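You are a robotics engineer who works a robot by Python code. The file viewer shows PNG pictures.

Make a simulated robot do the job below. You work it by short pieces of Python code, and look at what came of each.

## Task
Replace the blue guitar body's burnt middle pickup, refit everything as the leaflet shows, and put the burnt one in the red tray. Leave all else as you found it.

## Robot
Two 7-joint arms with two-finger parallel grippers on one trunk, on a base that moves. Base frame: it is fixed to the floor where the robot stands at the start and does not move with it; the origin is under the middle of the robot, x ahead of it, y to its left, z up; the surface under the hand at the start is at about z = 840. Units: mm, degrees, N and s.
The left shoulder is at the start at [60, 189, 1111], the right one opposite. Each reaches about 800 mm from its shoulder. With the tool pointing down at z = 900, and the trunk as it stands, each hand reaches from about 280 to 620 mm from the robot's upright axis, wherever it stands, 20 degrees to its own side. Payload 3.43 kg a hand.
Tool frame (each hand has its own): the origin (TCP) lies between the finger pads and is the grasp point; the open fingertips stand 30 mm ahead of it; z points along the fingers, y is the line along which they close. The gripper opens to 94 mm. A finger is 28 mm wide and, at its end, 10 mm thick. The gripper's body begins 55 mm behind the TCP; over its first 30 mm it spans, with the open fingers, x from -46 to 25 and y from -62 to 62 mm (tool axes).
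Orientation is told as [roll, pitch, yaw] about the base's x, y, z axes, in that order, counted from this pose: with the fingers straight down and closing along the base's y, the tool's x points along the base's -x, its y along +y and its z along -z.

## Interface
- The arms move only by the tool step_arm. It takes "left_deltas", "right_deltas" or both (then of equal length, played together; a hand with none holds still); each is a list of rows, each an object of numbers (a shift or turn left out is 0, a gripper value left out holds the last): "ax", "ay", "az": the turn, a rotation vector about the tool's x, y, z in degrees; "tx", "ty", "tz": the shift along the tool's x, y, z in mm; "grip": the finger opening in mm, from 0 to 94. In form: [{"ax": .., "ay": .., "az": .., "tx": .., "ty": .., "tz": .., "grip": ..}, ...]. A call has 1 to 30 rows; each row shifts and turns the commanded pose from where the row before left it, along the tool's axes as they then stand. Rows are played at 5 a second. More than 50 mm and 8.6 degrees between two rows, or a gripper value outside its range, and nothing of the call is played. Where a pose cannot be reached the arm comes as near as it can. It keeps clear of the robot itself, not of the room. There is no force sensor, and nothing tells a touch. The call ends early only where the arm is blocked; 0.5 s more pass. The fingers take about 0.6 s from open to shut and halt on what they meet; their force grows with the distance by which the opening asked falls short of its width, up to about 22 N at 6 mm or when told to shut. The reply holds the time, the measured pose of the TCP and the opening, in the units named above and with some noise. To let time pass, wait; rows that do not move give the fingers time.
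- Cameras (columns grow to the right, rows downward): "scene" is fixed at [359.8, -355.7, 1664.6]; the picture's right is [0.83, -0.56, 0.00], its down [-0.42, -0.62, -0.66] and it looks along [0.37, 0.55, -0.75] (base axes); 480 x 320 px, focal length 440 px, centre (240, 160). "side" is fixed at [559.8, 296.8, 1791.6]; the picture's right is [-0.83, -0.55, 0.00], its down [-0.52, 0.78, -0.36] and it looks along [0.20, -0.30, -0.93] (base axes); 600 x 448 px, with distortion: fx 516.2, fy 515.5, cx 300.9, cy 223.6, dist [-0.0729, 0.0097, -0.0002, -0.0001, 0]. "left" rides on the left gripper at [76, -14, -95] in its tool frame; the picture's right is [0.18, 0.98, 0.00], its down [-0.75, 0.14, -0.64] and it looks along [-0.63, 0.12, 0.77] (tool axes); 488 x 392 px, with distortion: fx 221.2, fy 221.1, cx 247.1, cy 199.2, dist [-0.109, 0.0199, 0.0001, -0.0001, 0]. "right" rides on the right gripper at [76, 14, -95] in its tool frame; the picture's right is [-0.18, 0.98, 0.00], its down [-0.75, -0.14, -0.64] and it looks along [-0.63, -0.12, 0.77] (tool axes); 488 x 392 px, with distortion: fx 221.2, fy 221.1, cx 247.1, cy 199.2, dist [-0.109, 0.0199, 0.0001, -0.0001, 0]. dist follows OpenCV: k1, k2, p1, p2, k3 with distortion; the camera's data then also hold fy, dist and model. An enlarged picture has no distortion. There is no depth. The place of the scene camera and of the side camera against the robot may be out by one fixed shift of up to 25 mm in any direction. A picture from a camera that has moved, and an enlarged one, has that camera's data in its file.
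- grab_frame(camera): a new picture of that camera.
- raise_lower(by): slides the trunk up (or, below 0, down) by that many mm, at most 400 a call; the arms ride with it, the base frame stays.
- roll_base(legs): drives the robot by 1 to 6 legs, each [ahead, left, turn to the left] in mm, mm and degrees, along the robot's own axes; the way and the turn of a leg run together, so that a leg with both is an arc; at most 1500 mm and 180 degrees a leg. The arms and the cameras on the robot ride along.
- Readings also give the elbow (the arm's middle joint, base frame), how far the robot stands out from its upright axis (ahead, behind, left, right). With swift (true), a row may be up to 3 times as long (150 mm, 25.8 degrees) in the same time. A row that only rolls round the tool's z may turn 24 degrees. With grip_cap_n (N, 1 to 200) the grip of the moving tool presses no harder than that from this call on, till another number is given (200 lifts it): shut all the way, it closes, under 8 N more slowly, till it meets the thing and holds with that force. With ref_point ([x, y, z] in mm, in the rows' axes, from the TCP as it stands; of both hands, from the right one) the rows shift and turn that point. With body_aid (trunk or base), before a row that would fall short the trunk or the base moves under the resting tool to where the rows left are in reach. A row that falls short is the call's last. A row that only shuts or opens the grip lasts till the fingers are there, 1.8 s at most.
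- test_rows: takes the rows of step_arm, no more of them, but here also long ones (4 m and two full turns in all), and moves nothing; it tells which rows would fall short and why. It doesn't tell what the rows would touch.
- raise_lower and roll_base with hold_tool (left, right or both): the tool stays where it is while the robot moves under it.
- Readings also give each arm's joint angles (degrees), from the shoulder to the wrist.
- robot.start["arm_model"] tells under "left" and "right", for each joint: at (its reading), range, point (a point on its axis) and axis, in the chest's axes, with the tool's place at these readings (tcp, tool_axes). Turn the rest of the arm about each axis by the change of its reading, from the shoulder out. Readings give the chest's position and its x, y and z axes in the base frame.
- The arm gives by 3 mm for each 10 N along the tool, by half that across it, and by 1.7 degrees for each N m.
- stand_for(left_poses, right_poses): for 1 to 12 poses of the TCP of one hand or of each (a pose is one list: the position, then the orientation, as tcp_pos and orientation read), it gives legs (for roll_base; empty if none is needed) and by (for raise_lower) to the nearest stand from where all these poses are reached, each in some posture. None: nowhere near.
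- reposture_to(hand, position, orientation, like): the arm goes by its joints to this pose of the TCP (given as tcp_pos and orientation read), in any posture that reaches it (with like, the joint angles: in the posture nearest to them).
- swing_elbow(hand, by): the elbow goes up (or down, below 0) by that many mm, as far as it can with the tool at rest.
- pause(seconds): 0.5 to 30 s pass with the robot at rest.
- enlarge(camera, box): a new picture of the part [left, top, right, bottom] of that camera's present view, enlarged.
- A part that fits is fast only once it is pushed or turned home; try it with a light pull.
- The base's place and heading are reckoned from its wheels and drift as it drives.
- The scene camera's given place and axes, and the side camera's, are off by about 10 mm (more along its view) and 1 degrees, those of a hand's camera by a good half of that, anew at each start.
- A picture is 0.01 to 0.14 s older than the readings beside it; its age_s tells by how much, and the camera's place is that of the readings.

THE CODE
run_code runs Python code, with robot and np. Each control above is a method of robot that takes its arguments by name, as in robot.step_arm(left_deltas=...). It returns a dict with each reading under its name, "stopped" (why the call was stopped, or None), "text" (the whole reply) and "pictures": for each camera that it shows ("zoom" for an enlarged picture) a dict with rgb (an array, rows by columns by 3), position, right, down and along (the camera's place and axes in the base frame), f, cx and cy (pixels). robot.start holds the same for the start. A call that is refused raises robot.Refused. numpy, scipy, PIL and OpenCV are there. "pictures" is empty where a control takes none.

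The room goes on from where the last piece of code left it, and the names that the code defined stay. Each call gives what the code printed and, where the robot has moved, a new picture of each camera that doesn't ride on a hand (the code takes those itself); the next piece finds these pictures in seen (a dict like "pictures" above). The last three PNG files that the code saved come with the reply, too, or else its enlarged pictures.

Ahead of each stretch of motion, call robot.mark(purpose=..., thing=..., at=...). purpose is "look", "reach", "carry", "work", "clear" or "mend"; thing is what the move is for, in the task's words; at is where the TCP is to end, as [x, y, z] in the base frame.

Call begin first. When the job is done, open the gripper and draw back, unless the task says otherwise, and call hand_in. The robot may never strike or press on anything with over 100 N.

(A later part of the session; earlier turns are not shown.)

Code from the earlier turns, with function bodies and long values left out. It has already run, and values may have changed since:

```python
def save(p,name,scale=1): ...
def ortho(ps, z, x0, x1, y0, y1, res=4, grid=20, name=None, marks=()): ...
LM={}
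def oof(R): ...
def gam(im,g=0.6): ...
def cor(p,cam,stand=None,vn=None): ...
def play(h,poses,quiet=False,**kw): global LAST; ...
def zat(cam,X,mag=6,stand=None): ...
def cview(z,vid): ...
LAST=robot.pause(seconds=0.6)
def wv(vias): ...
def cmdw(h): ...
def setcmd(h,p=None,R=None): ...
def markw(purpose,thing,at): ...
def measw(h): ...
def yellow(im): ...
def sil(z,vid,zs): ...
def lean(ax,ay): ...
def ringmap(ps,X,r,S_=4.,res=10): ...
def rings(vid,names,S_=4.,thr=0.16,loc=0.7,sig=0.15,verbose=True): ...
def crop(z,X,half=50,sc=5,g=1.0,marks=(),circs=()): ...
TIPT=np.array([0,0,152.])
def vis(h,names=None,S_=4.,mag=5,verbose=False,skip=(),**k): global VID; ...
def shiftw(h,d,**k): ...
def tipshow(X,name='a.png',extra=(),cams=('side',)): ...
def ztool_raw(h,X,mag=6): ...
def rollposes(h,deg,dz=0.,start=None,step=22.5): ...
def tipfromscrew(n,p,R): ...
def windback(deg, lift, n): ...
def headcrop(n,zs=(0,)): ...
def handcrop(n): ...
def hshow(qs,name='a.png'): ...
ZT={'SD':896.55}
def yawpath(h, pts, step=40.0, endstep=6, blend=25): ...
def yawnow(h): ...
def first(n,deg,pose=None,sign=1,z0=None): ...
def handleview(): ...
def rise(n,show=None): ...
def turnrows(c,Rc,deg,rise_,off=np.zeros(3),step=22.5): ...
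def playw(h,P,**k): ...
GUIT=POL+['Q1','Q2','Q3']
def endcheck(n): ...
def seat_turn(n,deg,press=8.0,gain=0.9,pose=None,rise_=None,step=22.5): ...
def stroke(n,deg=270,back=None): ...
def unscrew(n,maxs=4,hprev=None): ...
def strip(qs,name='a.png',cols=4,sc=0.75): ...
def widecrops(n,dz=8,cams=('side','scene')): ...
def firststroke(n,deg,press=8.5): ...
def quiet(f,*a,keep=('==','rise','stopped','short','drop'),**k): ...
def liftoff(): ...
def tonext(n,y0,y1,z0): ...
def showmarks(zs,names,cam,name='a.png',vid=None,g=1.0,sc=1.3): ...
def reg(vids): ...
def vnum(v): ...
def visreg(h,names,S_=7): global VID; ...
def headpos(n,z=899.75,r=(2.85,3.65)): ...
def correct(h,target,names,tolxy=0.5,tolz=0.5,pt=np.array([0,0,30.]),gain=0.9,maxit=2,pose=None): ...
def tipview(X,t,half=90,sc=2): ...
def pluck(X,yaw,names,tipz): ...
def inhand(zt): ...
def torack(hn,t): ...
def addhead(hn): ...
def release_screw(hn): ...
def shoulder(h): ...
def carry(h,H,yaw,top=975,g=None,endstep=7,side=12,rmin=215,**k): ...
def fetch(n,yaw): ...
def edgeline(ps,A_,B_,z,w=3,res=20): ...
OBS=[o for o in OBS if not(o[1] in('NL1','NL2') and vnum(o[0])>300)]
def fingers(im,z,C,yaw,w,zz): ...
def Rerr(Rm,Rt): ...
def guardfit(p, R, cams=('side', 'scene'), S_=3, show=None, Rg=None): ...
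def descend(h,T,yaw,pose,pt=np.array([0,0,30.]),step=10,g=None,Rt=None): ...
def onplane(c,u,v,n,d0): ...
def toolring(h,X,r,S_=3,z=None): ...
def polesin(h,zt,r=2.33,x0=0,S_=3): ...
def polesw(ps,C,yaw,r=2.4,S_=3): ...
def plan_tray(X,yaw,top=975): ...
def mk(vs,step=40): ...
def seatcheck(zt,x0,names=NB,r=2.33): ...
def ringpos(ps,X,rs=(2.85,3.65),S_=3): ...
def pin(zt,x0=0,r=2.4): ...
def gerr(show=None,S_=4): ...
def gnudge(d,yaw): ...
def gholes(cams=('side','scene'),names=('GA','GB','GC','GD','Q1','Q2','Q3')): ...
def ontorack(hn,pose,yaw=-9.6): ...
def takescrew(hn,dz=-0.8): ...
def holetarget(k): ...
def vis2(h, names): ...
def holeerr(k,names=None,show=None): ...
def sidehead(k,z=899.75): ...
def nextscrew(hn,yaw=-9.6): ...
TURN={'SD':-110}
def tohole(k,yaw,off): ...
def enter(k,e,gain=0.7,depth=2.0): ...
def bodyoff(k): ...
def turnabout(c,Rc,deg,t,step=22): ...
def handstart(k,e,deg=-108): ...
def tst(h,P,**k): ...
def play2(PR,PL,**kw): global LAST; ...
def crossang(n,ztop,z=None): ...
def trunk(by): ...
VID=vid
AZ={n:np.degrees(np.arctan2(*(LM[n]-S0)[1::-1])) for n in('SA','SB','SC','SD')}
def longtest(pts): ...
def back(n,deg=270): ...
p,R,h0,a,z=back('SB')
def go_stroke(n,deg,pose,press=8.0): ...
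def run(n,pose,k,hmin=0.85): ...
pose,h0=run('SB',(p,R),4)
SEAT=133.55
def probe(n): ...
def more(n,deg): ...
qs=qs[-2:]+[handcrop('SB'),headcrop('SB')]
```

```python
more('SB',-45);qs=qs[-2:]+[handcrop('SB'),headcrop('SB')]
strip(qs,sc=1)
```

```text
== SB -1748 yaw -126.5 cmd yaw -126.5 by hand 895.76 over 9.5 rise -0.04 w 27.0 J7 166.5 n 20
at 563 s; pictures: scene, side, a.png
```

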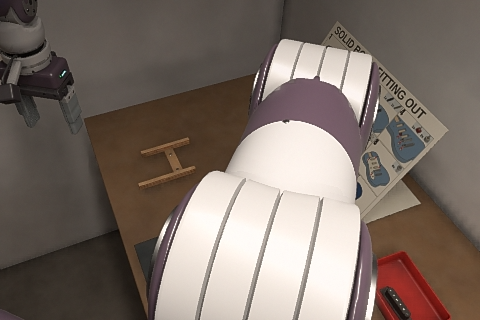

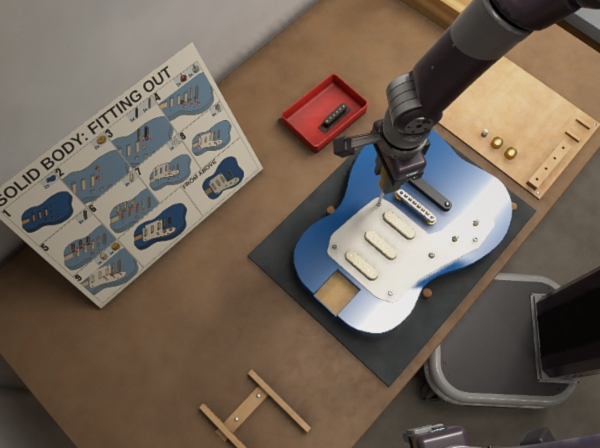

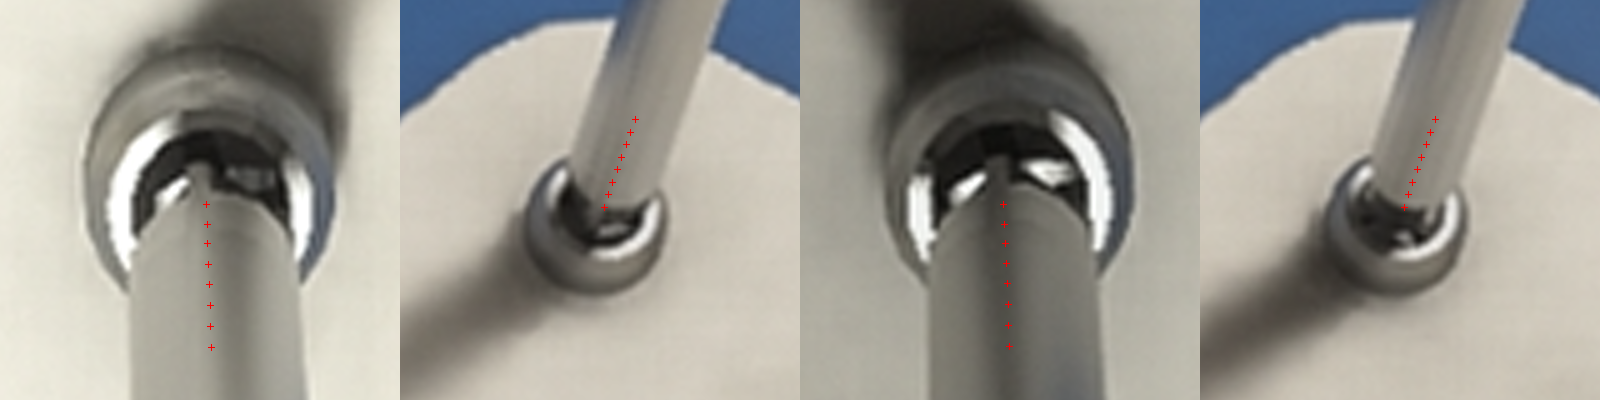

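```python
p,R,h0,a,z=back('SB',180);q0=crop(z,LM['SB'],half=40,sc=5)
go_stroke('SB',-45,(p,R),press=9.5);probe('SB');qs=[q0,q0,handcrop('SB'),headcrop('SB')]
strip(qs,sc=1)
```

```text
rise SB -0.15 lat 0.12 score 0.55
cross SB 85.5 (0.24, depth 2.8)
yaw mod 90 53.3 tip err [ 0.14 -1.47]
screw in tool [  1.84  -0.35 133.5 ] over cmd 9.5 J7 31.8 w 27.0
== SB -1793 ztop 895.70 by hand 895.73
== SB -1793 yaw 8.5 cmd yaw 8.5 by hand 895.74 over 9.5 rise -0.06 w 27.0 J7 31.8 n 18
at 567 s; pictures: scene, side, a.png
```

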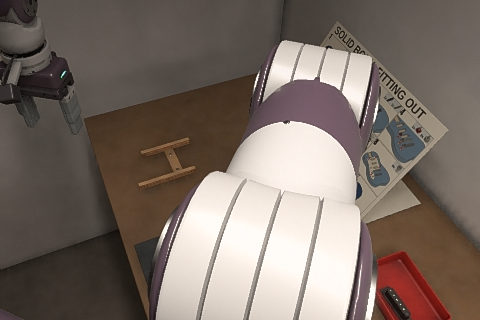

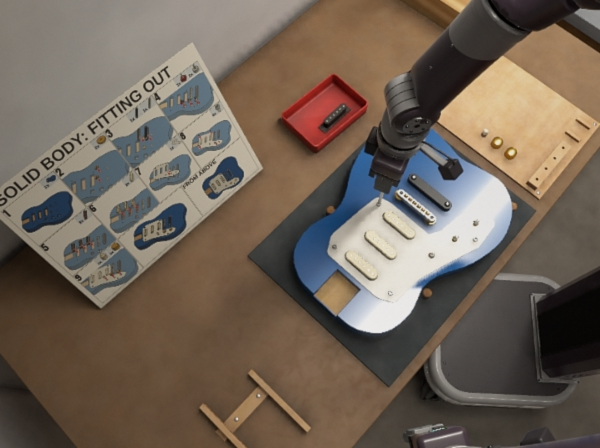

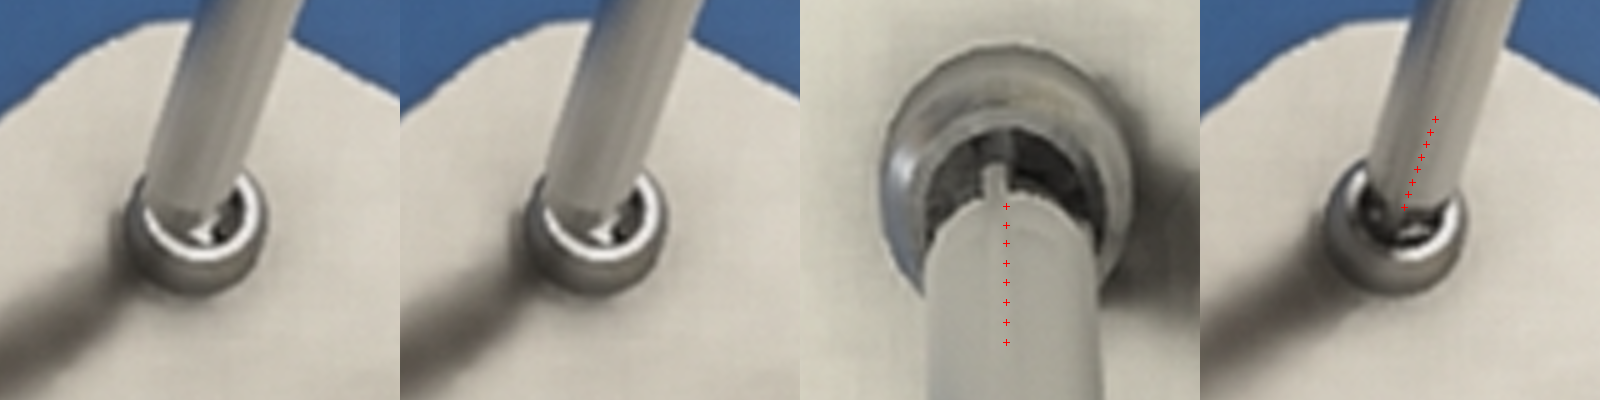

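```python
more('SB',-45);qs=qs[-2:]+[handcrop('SB'),headcrop('SB')]
strip(qs,sc=1)
```

```text
== SB -1838 yaw -36.6 cmd yaw -36.5 by hand 895.59 over 9.5 rise -0.10 w 26.9 J7 76.1 n 12
at 568 s; pictures: scene, side, a.png
```

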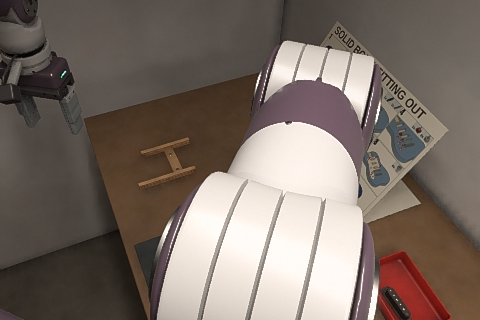

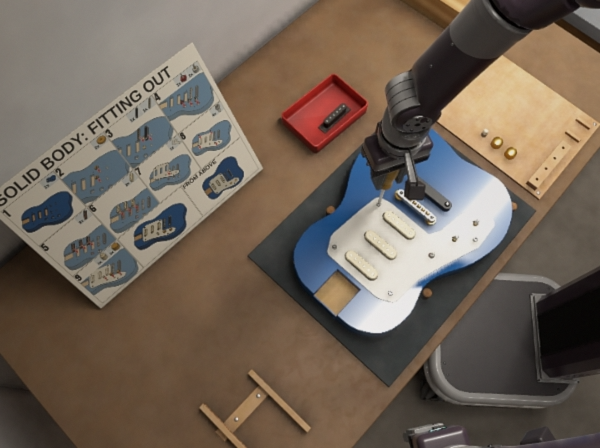

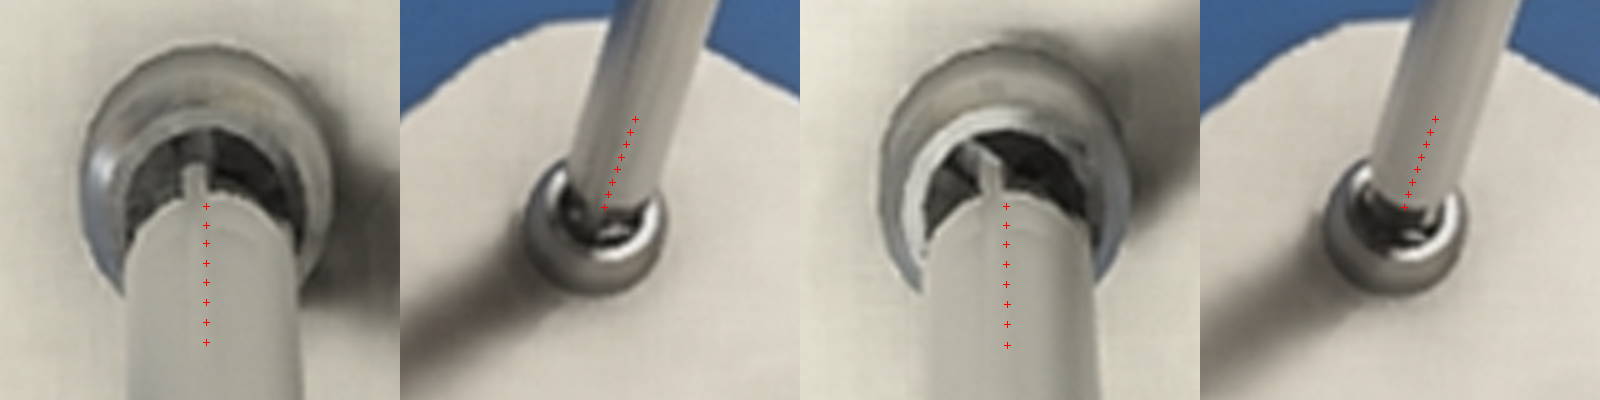

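```python
TIPT[:2]=[0.5,-0.1]
def yawun(n):
    y=yawnow('right');t=AZ[n]-LAST['right_joint angles'][6];return y+360*round((t-y)/360)
y0=yawun('SB');print(y0)
tonext('SA',y0,211.5,899.4)
p,R=vis2('right',GUIT);print(p,oof(R),'tip err',(LM['SA']-(p+R@TIPT))[:2],LAST['right_joint angles'])
crossang('SB',895.7);rise('SB');h0,z=rise('SA')
tip=p+R@TIPT;zh=cview(ztool_raw('right',TIPT),VID);mk_=[p+R@(TIPT-[0,0,k]) for k in(0,5,10,15,20)]
hshow([crop(z,tip,half=45,sc=5,marks=mk_,circs=[(np.r_[LM['SA'][:2],ZT['SA']],3.65)]),crop(zh,tip,half=45,sc=5,marks=mk_,circs=[(np.r_[LM['SA'][:2],ZT['SA']],3.65)]),crop(cor(zat('side',LM['SB'],6),'side'),LM['SB'],half=45,sc=5)])
```

```text
-36.49194327598325
15 every row is in reach
t 571.3 right pos [ 686.1    3.  1040.7] err [ 0.66 -0.67 -0.25] ori [0.2, 0.0, -150.2] cmd [   0.      0.   -149.84] w 27.0 q [-18.1, 69.9, 17.6, 50.1, -0.2, 42.3, -163.0]
[ 681.16   14.52 1041.25] [   0.12   -0.19 -148.87] tip err [1.52 0.29] [-18.1, 69.9, 17.6, 50.1, -0.2, 42.3, -163.0]
cross SB 87.0 (0.52, depth 2.4)
rise SB -0.37 lat 0.10 score 0.54
rise SA 3.52 lat 0.13 score 0.50
at 571 s; pictures: scene, side, a.png
```

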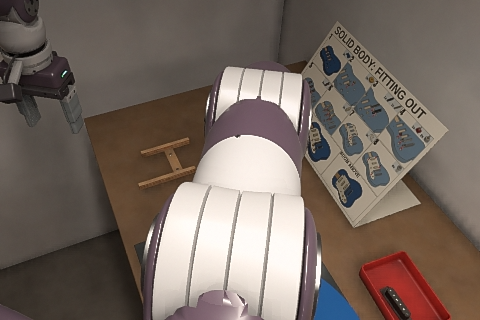

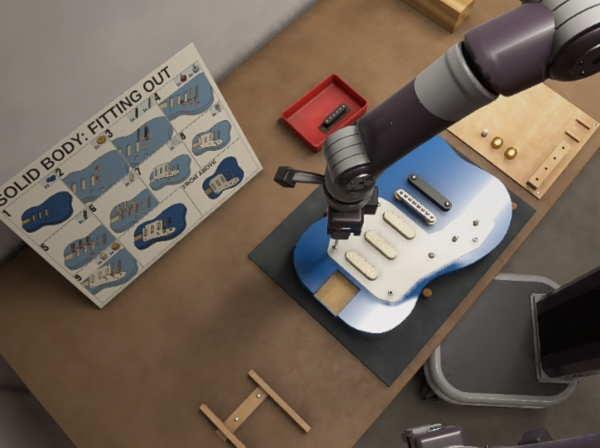

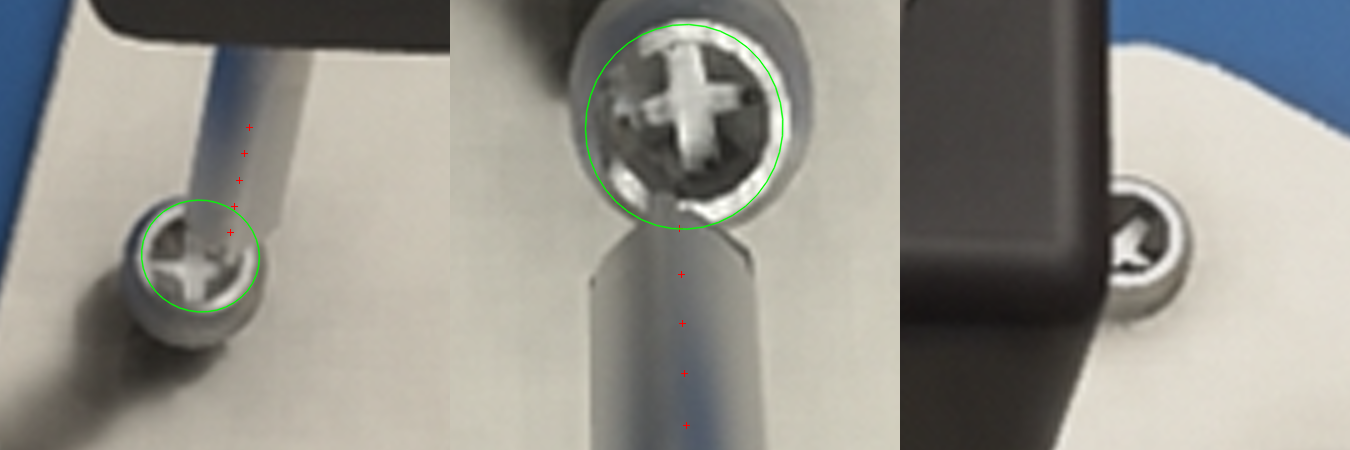

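```python
TIPT[:2]=[0.5,-0.4]
go_stroke('SA',-330,(p,R));q0=handcrop('SA')
p,R,h0,a,z=back('SA')
pose,h0=run('SA',(p,R),2)
```

```text
screw in tool [ -0.18  -0.78 133.44] over cmd 8.6 J7 166.7 w 27.0
== SA -440 ztop 898.67 by hand 899.29
rise SA 2.73 lat 0.15 score 0.47
cross SA 72.0 (0.57, depth 2.4)
yaw mod 90 61.3 tip err [0.41 0.17]
screw in tool [ -0.92  -0.88 134.23] over cmd 9.3 J7 167.0 w 27.1
== SA -710 ztop 898.07 by hand 899.34
rise SA 2.11 lat 0.16 score 0.58
cross SA 75.0 (0.65, depth 2.4)
yaw mod 90 61.1 tip err [2.1  0.82]
screw in tool [ -0.26  -0.75 133.34] over cmd 8.4 J7 166.3 w 26.9
== SA -980 ztop 897.47 by hand 897.85
rise SA 1.52 lat 0.15 score 0.45
cross SA 69.0 (0.64, depth 2.4)
yaw mod 90 61.2 tip err [ 1.18 -0.39]
at 593 s; pictures: scene, side, a.png
```

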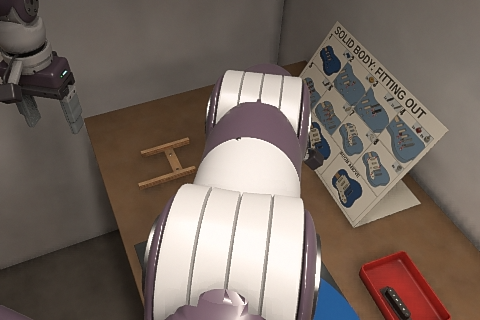

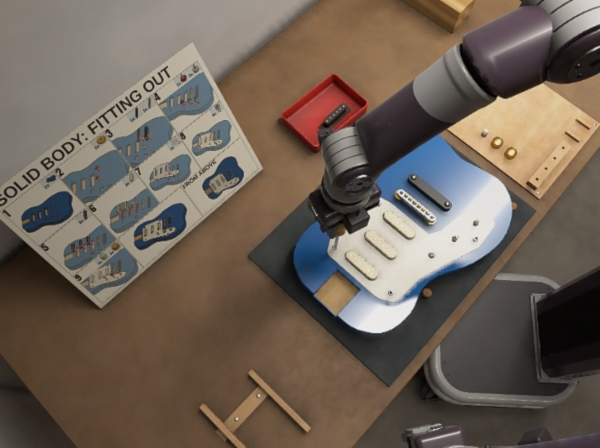

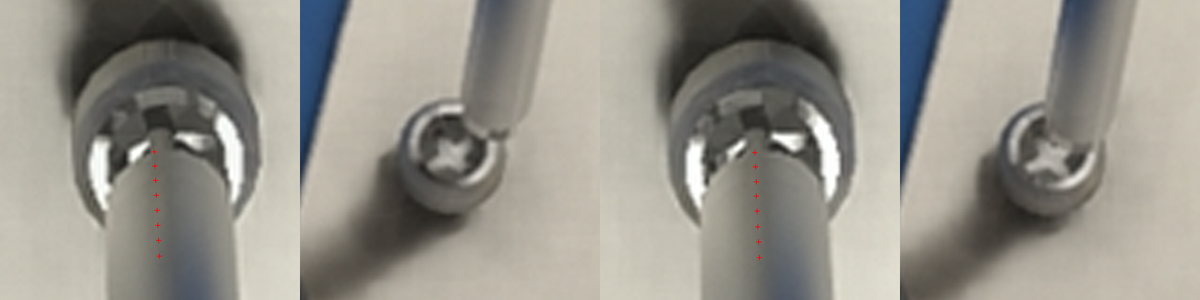

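```python
def run(n,pose,k):
    qs=[]
    for i in range(k):
        go_stroke(n,-270,pose);qs.append(handcrop(n))
        p,R,h0,a,z=back(n);pose=(p,R);qs.append(crop(z,LM[n],half=40,sc=5))
    strip(qs);return pose,h0
pose,h0=run('SA',pose,2)
if 0.05<h0<0.65:
    go_stroke('SA',-270,pose,press=9);probe('SA');qs=[handcrop('SA')]
    p,R,h0,a,z=back('SA',90);qs.append(crop(z,LM['SA'],half=40,sc=5))
    go_stroke('SA',-55,(p,R),press=9.5);probe('SA');qs+=[handcrop('SA'),headcrop('SA')]
    strip(qs,'b.png',sc=1)
```

```text
screw in tool [ -0.54  -0.69 133.1 ] over cmd 8.1 J7 166.3 w 27.3
== SA -1250 ztop 896.87 by hand 897.01
rise SA 1.00 lat 0.16 score 0.45
cross SA 72.0 (0.58, depth 2.4)
yaw mod 90 61.4 tip err [0.65 0.27]
screw in tool [ -0.34  -0.81 133.6 ] over cmd 8.6 J7 166.5 w 27.2
== SA -1520 ztop 896.27 by hand 896.91
rise SA 0.32 lat 0.16 score 0.46
cross SA 67.5 (0.58, depth 2.4)
yaw mod 90 61.4 tip err [0.16 0.11]
screw in tool [ -0.97  -0.64 133.51] over cmd 9.5 J7 166.8 w 26.9
== SA -1790 ztop 895.67 by hand 896.21
== SA -1790 yaw -118.4 cmd yaw -118.5 by hand 896.31 over 9.6 rise -0.28 w 26.9 J7 166.8 n 6
rise SA -0.33 lat 0.15 score 0.42
cross SA 64.5 (0.49, depth 2.4)
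yaw mod 90 61.2 tip err [2.32 0.17]
screw in tool [ -0.8   -1.04 134.46] over cmd 10.5 J7 131.4 w 27.0
== SA -1845 ztop 895.54 by hand 896.57
== SA -1845 yaw -83.3 cmd yaw -83.5 by hand 896.67 over 10.6 rise -0.33 w 27.0 J7 131.4 n 16
at 613 s; pictures: scene, side, a.png, b.png
```

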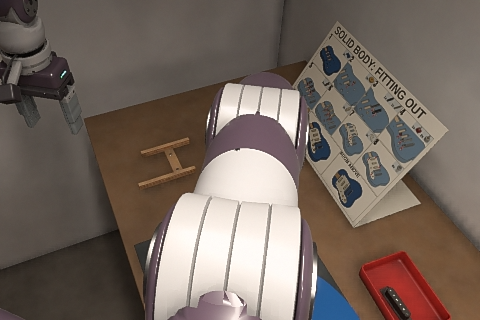

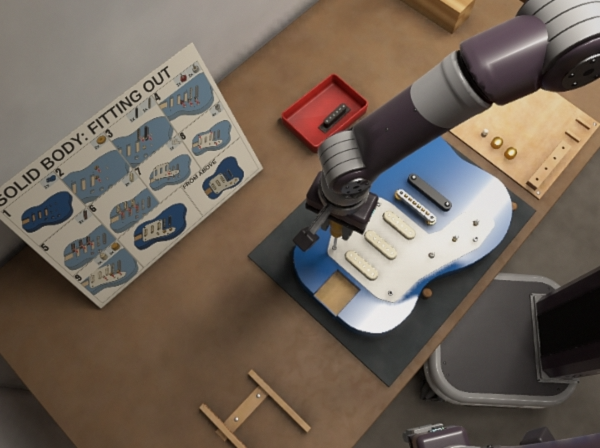

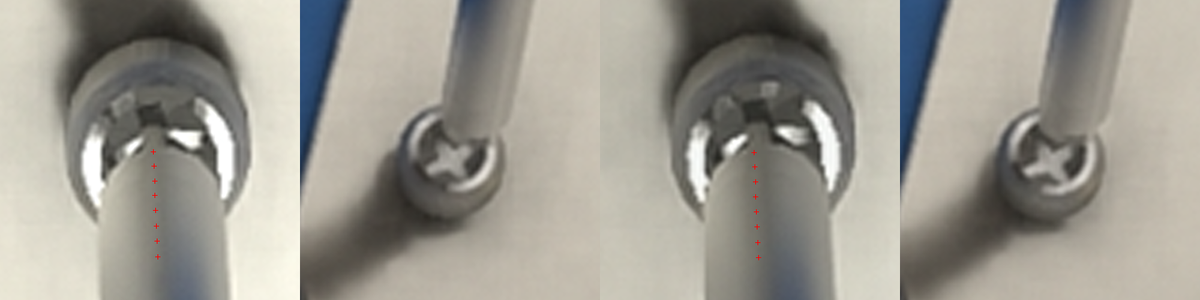

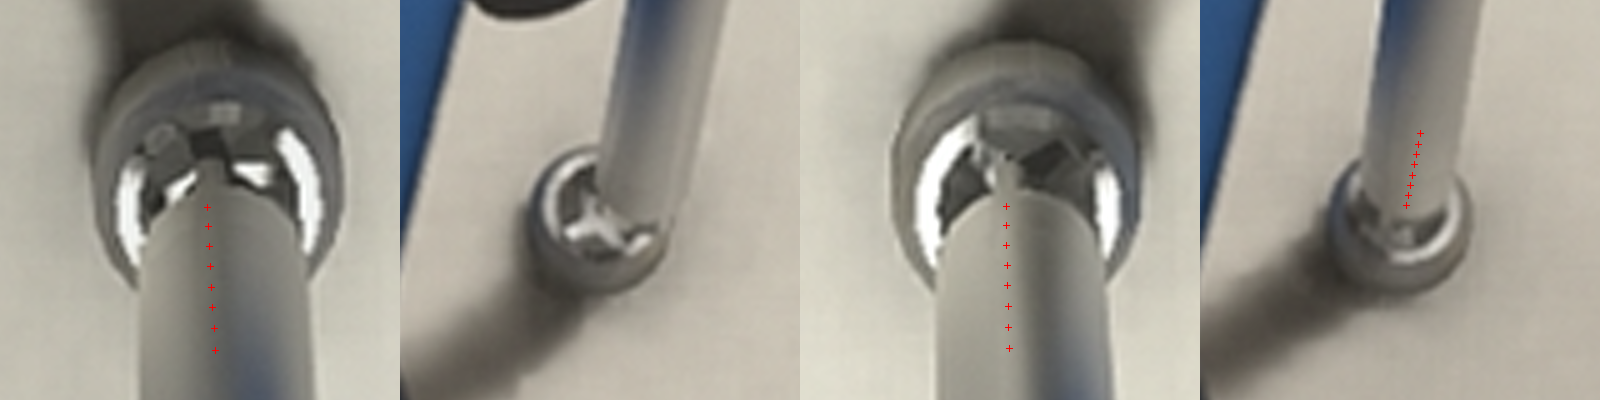

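```python
TIPT[:2]=[-0.3,-0.5]
y0=yawun('SA');print(y0)
quiet(tonext,'SC',y0,175.5,899.3,keep=('t ','stopped'))
p,R=vis2('right',GUIT);print(p,oof(R),'tip err',(LM['SC']-(p+R@TIPT))[:2])
crossang('SA',895.6);rise('SA');crossang('SB',895.6);rise('SB');h0,z=rise('SC')
tip=p+R@TIPT;zh=cview(ztool_raw('right',TIPT),VID);mk_=[p+R@(TIPT-[0,0,k]) for k in(0,5,10,15,20)]
hshow([crop(z,tip,half=45,sc=4,marks=mk_,circs=[(np.r_[LM['SC'][:2],ZT['SC']],3.65)]),crop(zh,tip,half=45,sc=4,marks=mk_,circs=[(np.r_[LM['SC'][:2],ZT['SC']],3.65)])]+[crop(cor(zat('side',LM[n],6),'side'),LM[n],half=45,sc=4) for n in('SA','SB')],'b.png')
```

```text
-83.50000000000003
t 617.0 right pos [ 554.6   27.3 1040.5] err [-1.58  2.39 -0.35] ori [0.3, 0.1, 173.8] cmd [  0.     0.   174.16] w 27.1 q [-31.9, 56.9, 27.6, 66.0, -0.4, 29.6, -113.0]
[ 550.62   32.73 1042.01] [  0.15  -0.09 175.2 ] tip err [ 2.97 -0.02]
cross SA 42.0 (0.82, depth 2.4)
rise SA -0.41 lat 0.16 score 0.98
cross SB 54.0 (0.11, depth 2.8)
rise SB -2.41 lat -1.63 score 0.13
rise SC 2.83 lat -0.05 score 0.66
at 617 s; pictures: scene, side, b.png
```

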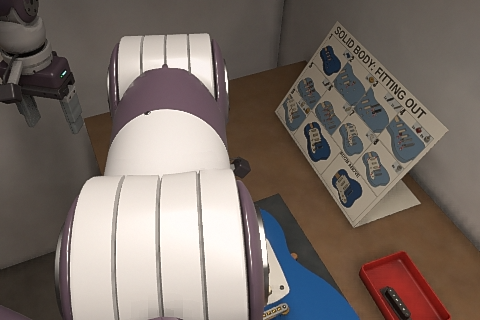

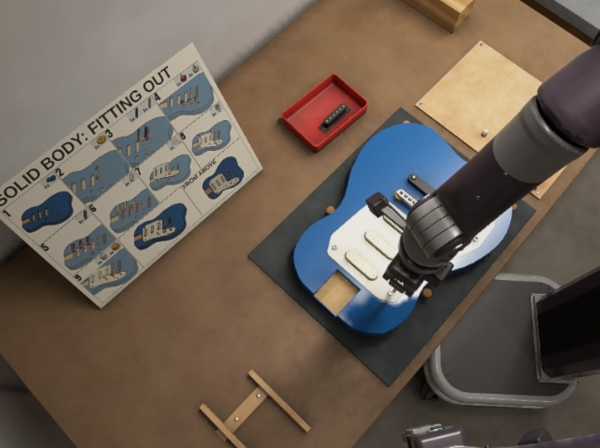

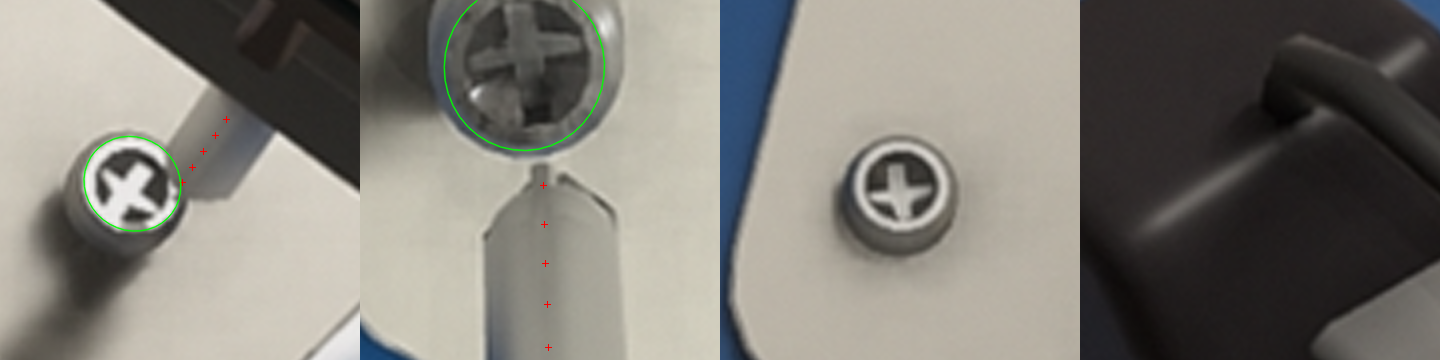

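```python
TIPT[:2]=[-1.0,-0.15]
go_stroke('SC',-281,(p,R));q0=handcrop('SC')
p,R,h0,a,z=back('SC')
if h0<2.55: pose,h0=run('SC',(p,R),2)
```

```text
screw in tool [ -0.04  -0.67 133.01] over cmd 8.1 J7 166.8 w 27.1
== SC -389 ztop 898.68 by hand 898.75
rise SC 2.23 lat -0.08 score 0.54
cross SC 75.0 (0.81, depth 2.0)
yaw mod 90 74.1 tip err [0.67 0.87]
screw in tool [ -0.72  -0.7  132.94] over cmd 8.0 J7 167.9 w 27.1
== SC -659 ztop 898.08 by hand 898.05
rise SC 1.76 lat -0.08 score 0.39
cross SC 79.5 (0.67, depth 2.4)
yaw mod 90 74.2 tip err [0.25 0.03]
screw in tool [ -1.24  -0.34 133.78] over cmd 8.8 J7 167.3 w 27.0
== SC -929 ztop 897.48 by hand 898.31
rise SC 1.00 lat -0.09 score 0.49
cross SC 78.0 (0.80, depth 2.0)
yaw mod 90 74.2 tip err [0.59 0.82]
at 638 s; pictures: scene, side, a.png
```

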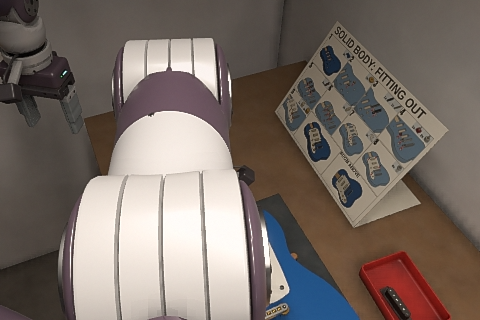

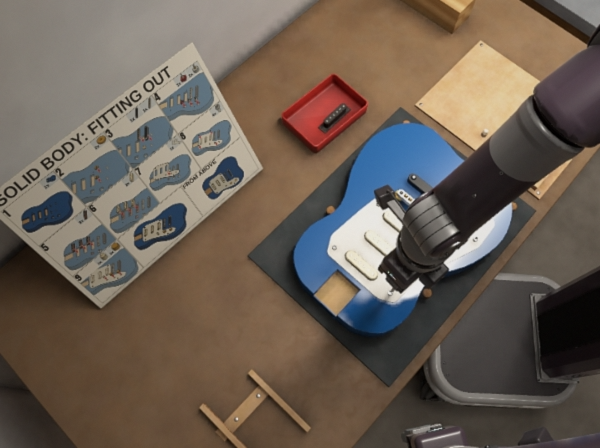

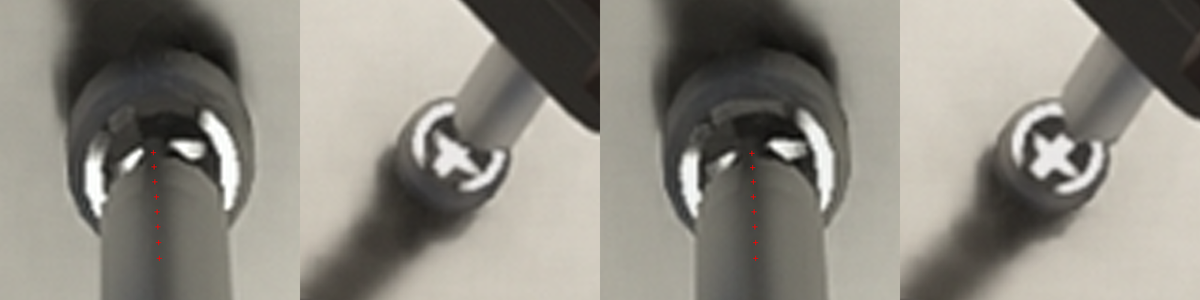

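```python
pose,h0=run('SC',pose,2)
```

```text
screw in tool [ -0.66  -0.41 133.36] over cmd 8.4 J7 166.8 w 26.8
== SC -1199 ztop 896.88 by hand 897.28
rise SC 0.57 lat -0.09 score 0.42
cross SC 78.0 (0.76, depth 2.4)
yaw mod 90 74.3 tip err [0.43 0.65]
screw in tool [ -0.51  -0.46 133.52] over cmd 8.6 J7 168.1 w 27.5
== SC -1469 ztop 896.28 by hand 896.84
rise SC -0.15 lat -0.08 score 0.46
cross SC 79.5 (0.81, depth 2.0)
yaw mod 90 74.1 tip err [0.68 0.92]
at 652 s; pictures: scene, side, a.png
```

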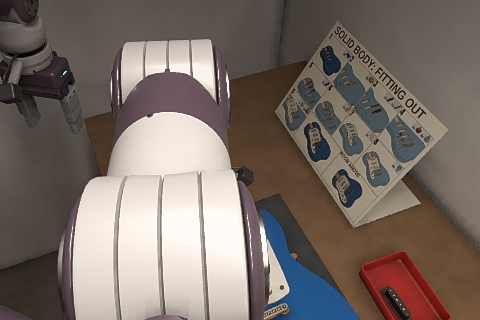

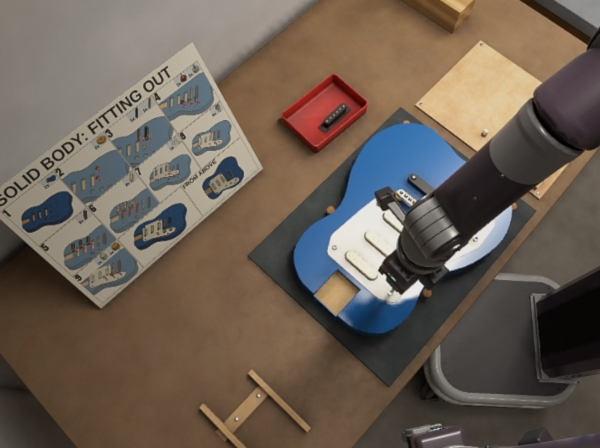

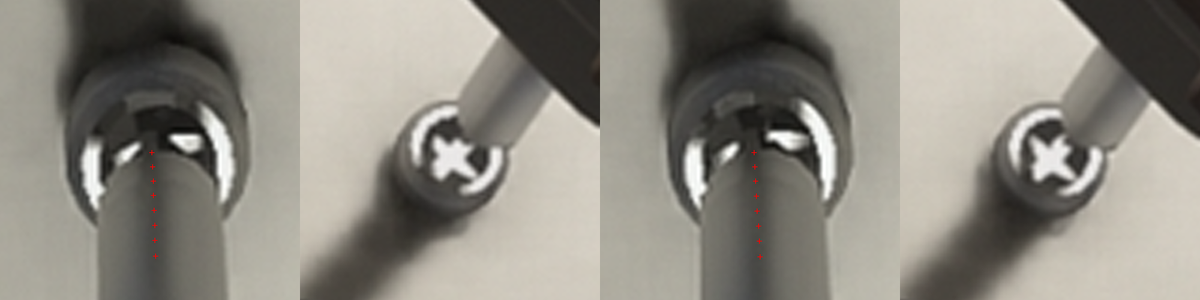

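```python
go_stroke('SC',-135,pose,press=9);probe('SC');qs=[handcrop('SC'),headcrop('SC')]
strip(qs,cols=2,sc=1)
```

```text
screw in tool [  1.63  -0.07 133.93] over cmd 9.7 J7 32.8 w 26.8
== SC -1604 ztop 895.98 by hand 896.65
== SC -1604 yaw 29.6 cmd yaw 29.5 by hand 896.64 over 9.7 rise -0.24 w 26.8 J7 32.8 n 14
at 654 s; pictures: scene, side, a.png
```

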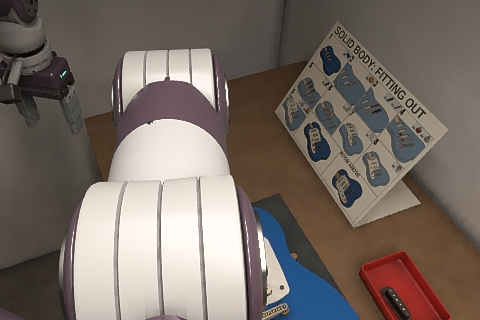

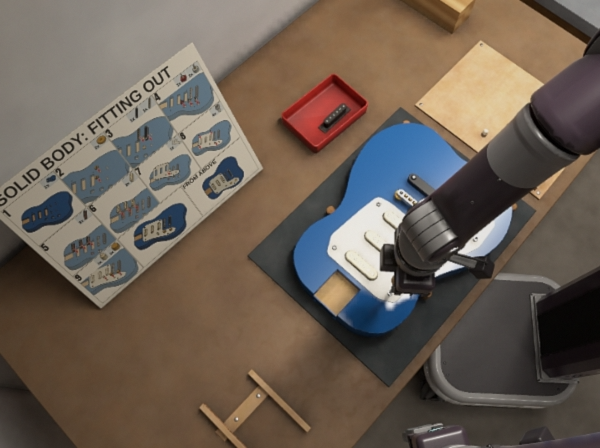

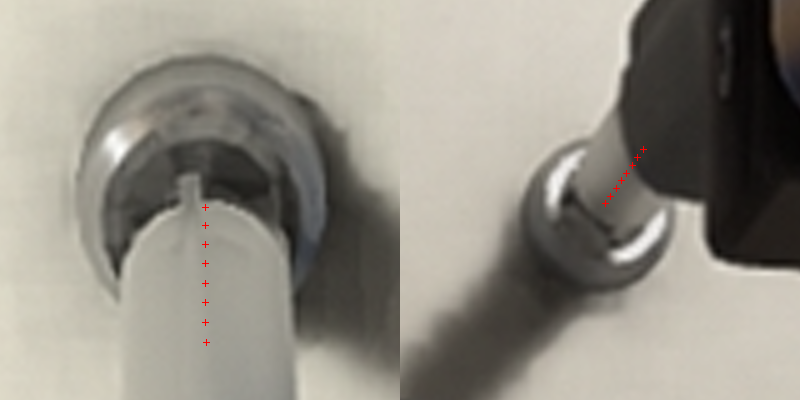

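```python
more('SC',-135);qs=[handcrop('SC')]
p,R,h0,a,z=back('SC',90);qs.append(crop(z,LM['SC'],half=40,sc=5))
go_stroke('SC',-90,(p,R),press=9.5);probe('SC');qs+=[handcrop('SC'),headcrop('SC')]
strip(qs,sc=1)
```

```text
== SC -1739 yaw -105.2 cmd yaw -105.5 by hand 896.09 over 9.4 rise -0.59 w 27.0 J7 167.3 n 17
rise SC -0.87 lat -0.05 score 0.42
cross SC 81.0 (0.65, depth 2.4)
yaw mod 90 74.2 tip err [-0.18 -2.23]
screw in tool [ -0.84  -0.3  134.24] over cmd 10.4 J7 167.5 w 27.0
== SC -1829 ztop 895.48 by hand 896.35
== SC -1829 yaw -105.5 cmd yaw -105.5 by hand 896.34 over 10.4 rise -0.78 w 27.0 J7 167.5 n 17
at 660 s; pictures: scene, side, a.png
```

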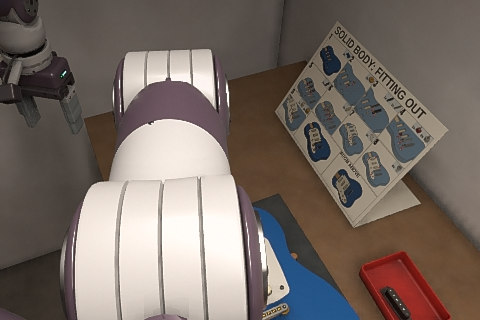

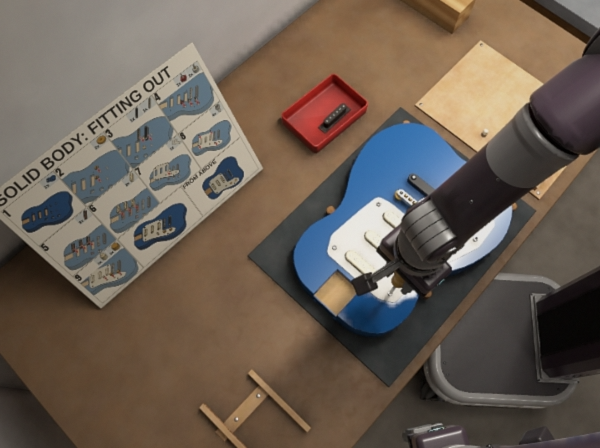

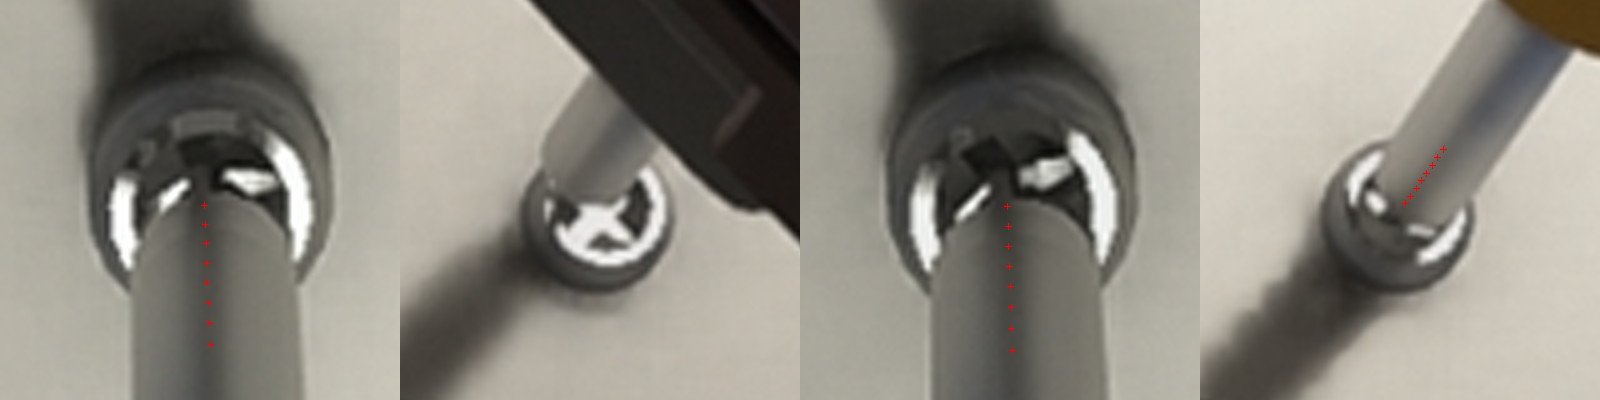

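```python
shiftw('right',[0,0,24],step=12,endstep=12,quiet=True)
crossang('SC',895.6);rise('SC');p,R=vis2('right',GUIT)
zh=cview(zat('right',LM['SC'],6),VID)
X=LM['SC'];save(np.hstack([gam(ortho([z_],893.5,X[0]-7,X[0]+7,X[1]-7,X[1]+7,30,grid=0)[:419,:419],.8) for z_ in(cor(zat('side',X,6),'side'),zh)]),'a.png')
```

```text
cross SC 4.5 (0.82, depth 2.0)
rise SC -0.98 lat -0.07 score 0.77
at 661 s; pictures: scene, side, a.png
```

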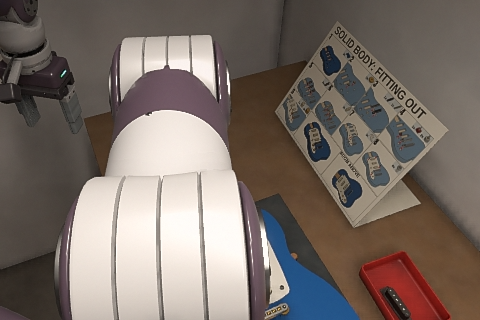

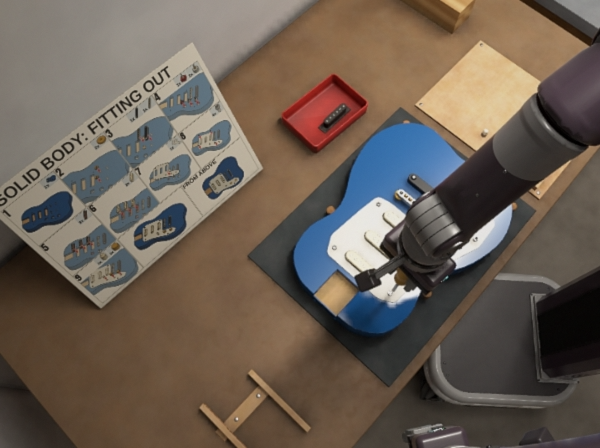

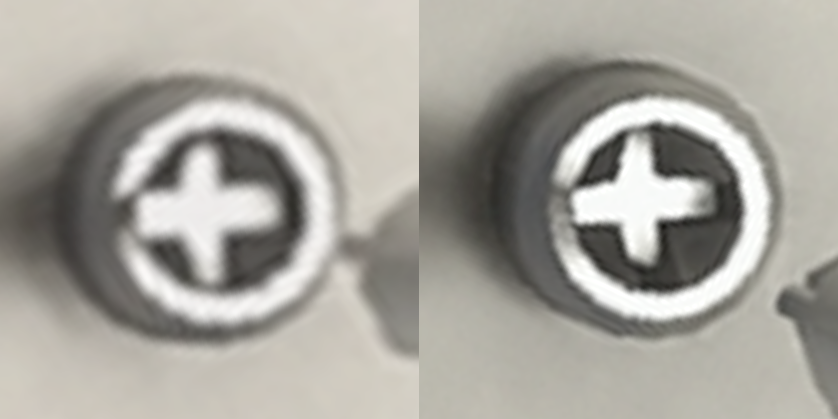

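```python
y0=yawun('SC');y1=157.5;ZT['SD']=899.45
H=np.r_[LM['SD'][:2],ZT['SD']+SEAT+8];p0=cmdw('right')[0];markw('reach','pickguard screw',H)
v1=p0+(H-p0)*0.08;v1[2]=1056;v2=p0+(H-p0)*0.45;v2[2]=1058;v3=p0+(H-p0)*0.95;v3[2]=1056
P=yawpath('right',[y0,(v1,y0+30),(v2,y1),(v3,y1),(H,y1)],blend=12,step=34)
if tst('right',P): play('right',P,swift=True)
markw('work','pickguard screw',np.r_[LM['SD'][:2],ZT['SD']+SEAT])
TIPT[:2]=[-0.6,-0.3]
p,R=vis2('right',GUIT);print(p,oof(R),'tip err',(LM['SD']-(p+R@TIPT))[:2],len([o for o in OBS if o[0]==VID]))
crossang('SB',895.6);rise('SB');h0,z=rise('SD')
tip=p+R@TIPT;zh=cview(ztool_raw('right',TIPT),VID);mk_=[p+R@(TIPT-[0,0,k]) for k in(0,5,10,15,20)]
hshow([crop(z,tip,half=45,sc=4,marks=mk_,circs=[(np.r_[LM['SD'][:2],ZT['SD']],3.65)]),crop(zh,tip,half=45,sc=4,marks=mk_,circs=[(np.r_[LM['SD'][:2],ZT['SD']],3.65)])]+[crop(cor(zat('side',LM[n],6),'side'),LM[n],half=45,sc=4) for n in('SC','SB')],'b.png')
```

```text
17 every row is in reach
t 664.5 right pos [ 468.8 -150.5 1039.7] err [-1.31 -0.69 -1.3 ] ori [0.2, 0.1, 155.8] cmd [  0.     0.   156.16] w 26.8 q [-29.1, 30.7, 53.2, 99.3, 1.8, -3.1, -100.0]
[ 469.34 -145.65 1040.94] [  0.32  -0.17 157.32] tip err [2.87 1.91] 19
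cross SB 84.0 (0.66, depth 2.4)
rise SB -0.50 lat 0.11 score 0.88
rise SD 3.37 lat 0.03 score 0.72
at 665 s; pictures: scene, side, b.png
```

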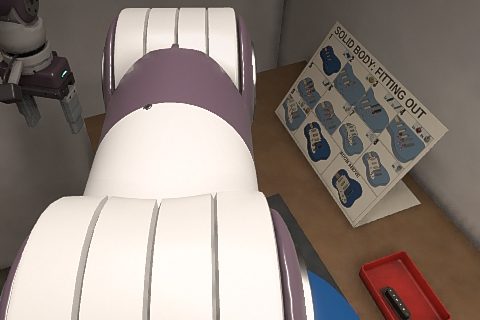

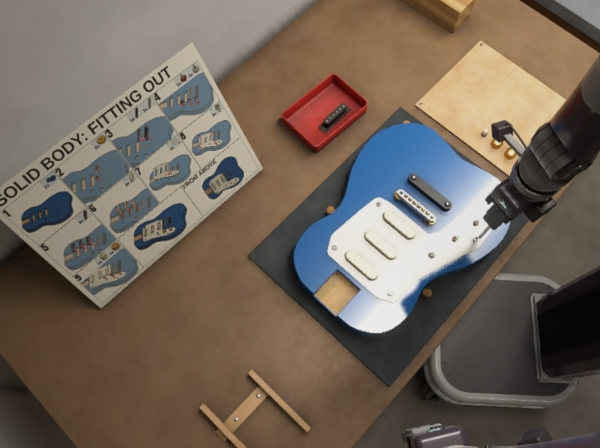

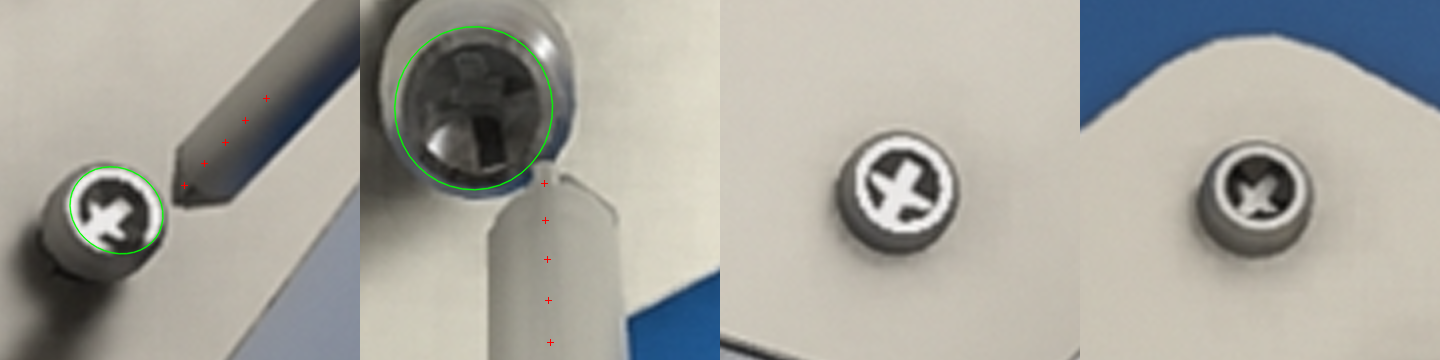

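```python
TIPT[:2]=[-1.0,0.0]
go_stroke('SD',-264,(p,R));print(LAST['right_joint angles'])
p,R,h0,a,z=back('SD');print(LAST['right_joint angles'])
if h0<3.1: pose,h0=run('SD',(p,R),2);print(LAST['right_joint angles'])
```

```text
screw in tool [ -0.27  -0.04 133.35] over cmd 8.4 J7 56.0 w 26.8
== SD -374 ztop 898.86 by hand 899.24
[-28.9, 26.7, 60.9, 92.3, 109.5, -0.3, 56.0]
rise SD 2.77 lat 0.02 score 0.59
cross SD 75.0 (0.72, depth 2.4)
yaw mod 90 73.1 tip err [ 0.96 -1.14]
[-28.8, 31.3, 52.4, 99.0, -2.0, -2.7, -102.3]
screw in tool [  0.17  -0.13 133.17] over cmd 8.2 J7 50.2 w 26.8
== SD -644 ztop 898.26 by hand 898.48
rise SD 2.20 lat 0.03 score 0.56
cross SD 76.5 (0.70, depth 2.4)
yaw mod 90 73.2 tip err [-0.52  0.2 ]
screw in tool [ -0.43   0.05 133.14] over cmd 8.2 J7 64.0 w 26.8
== SD -914 ztop 897.66 by hand 897.86
rise SD 1.57 lat 0.04 score 0.55
cross SD 81.0 (0.63, depth 2.4)
yaw mod 90 73.2 tip err [-0.09  0.21]
[-28.6, 26.4, 59.3, 94.3, -35.5, 0.1, -69.2]
at 687 s; pictures: scene, side, a.png
```

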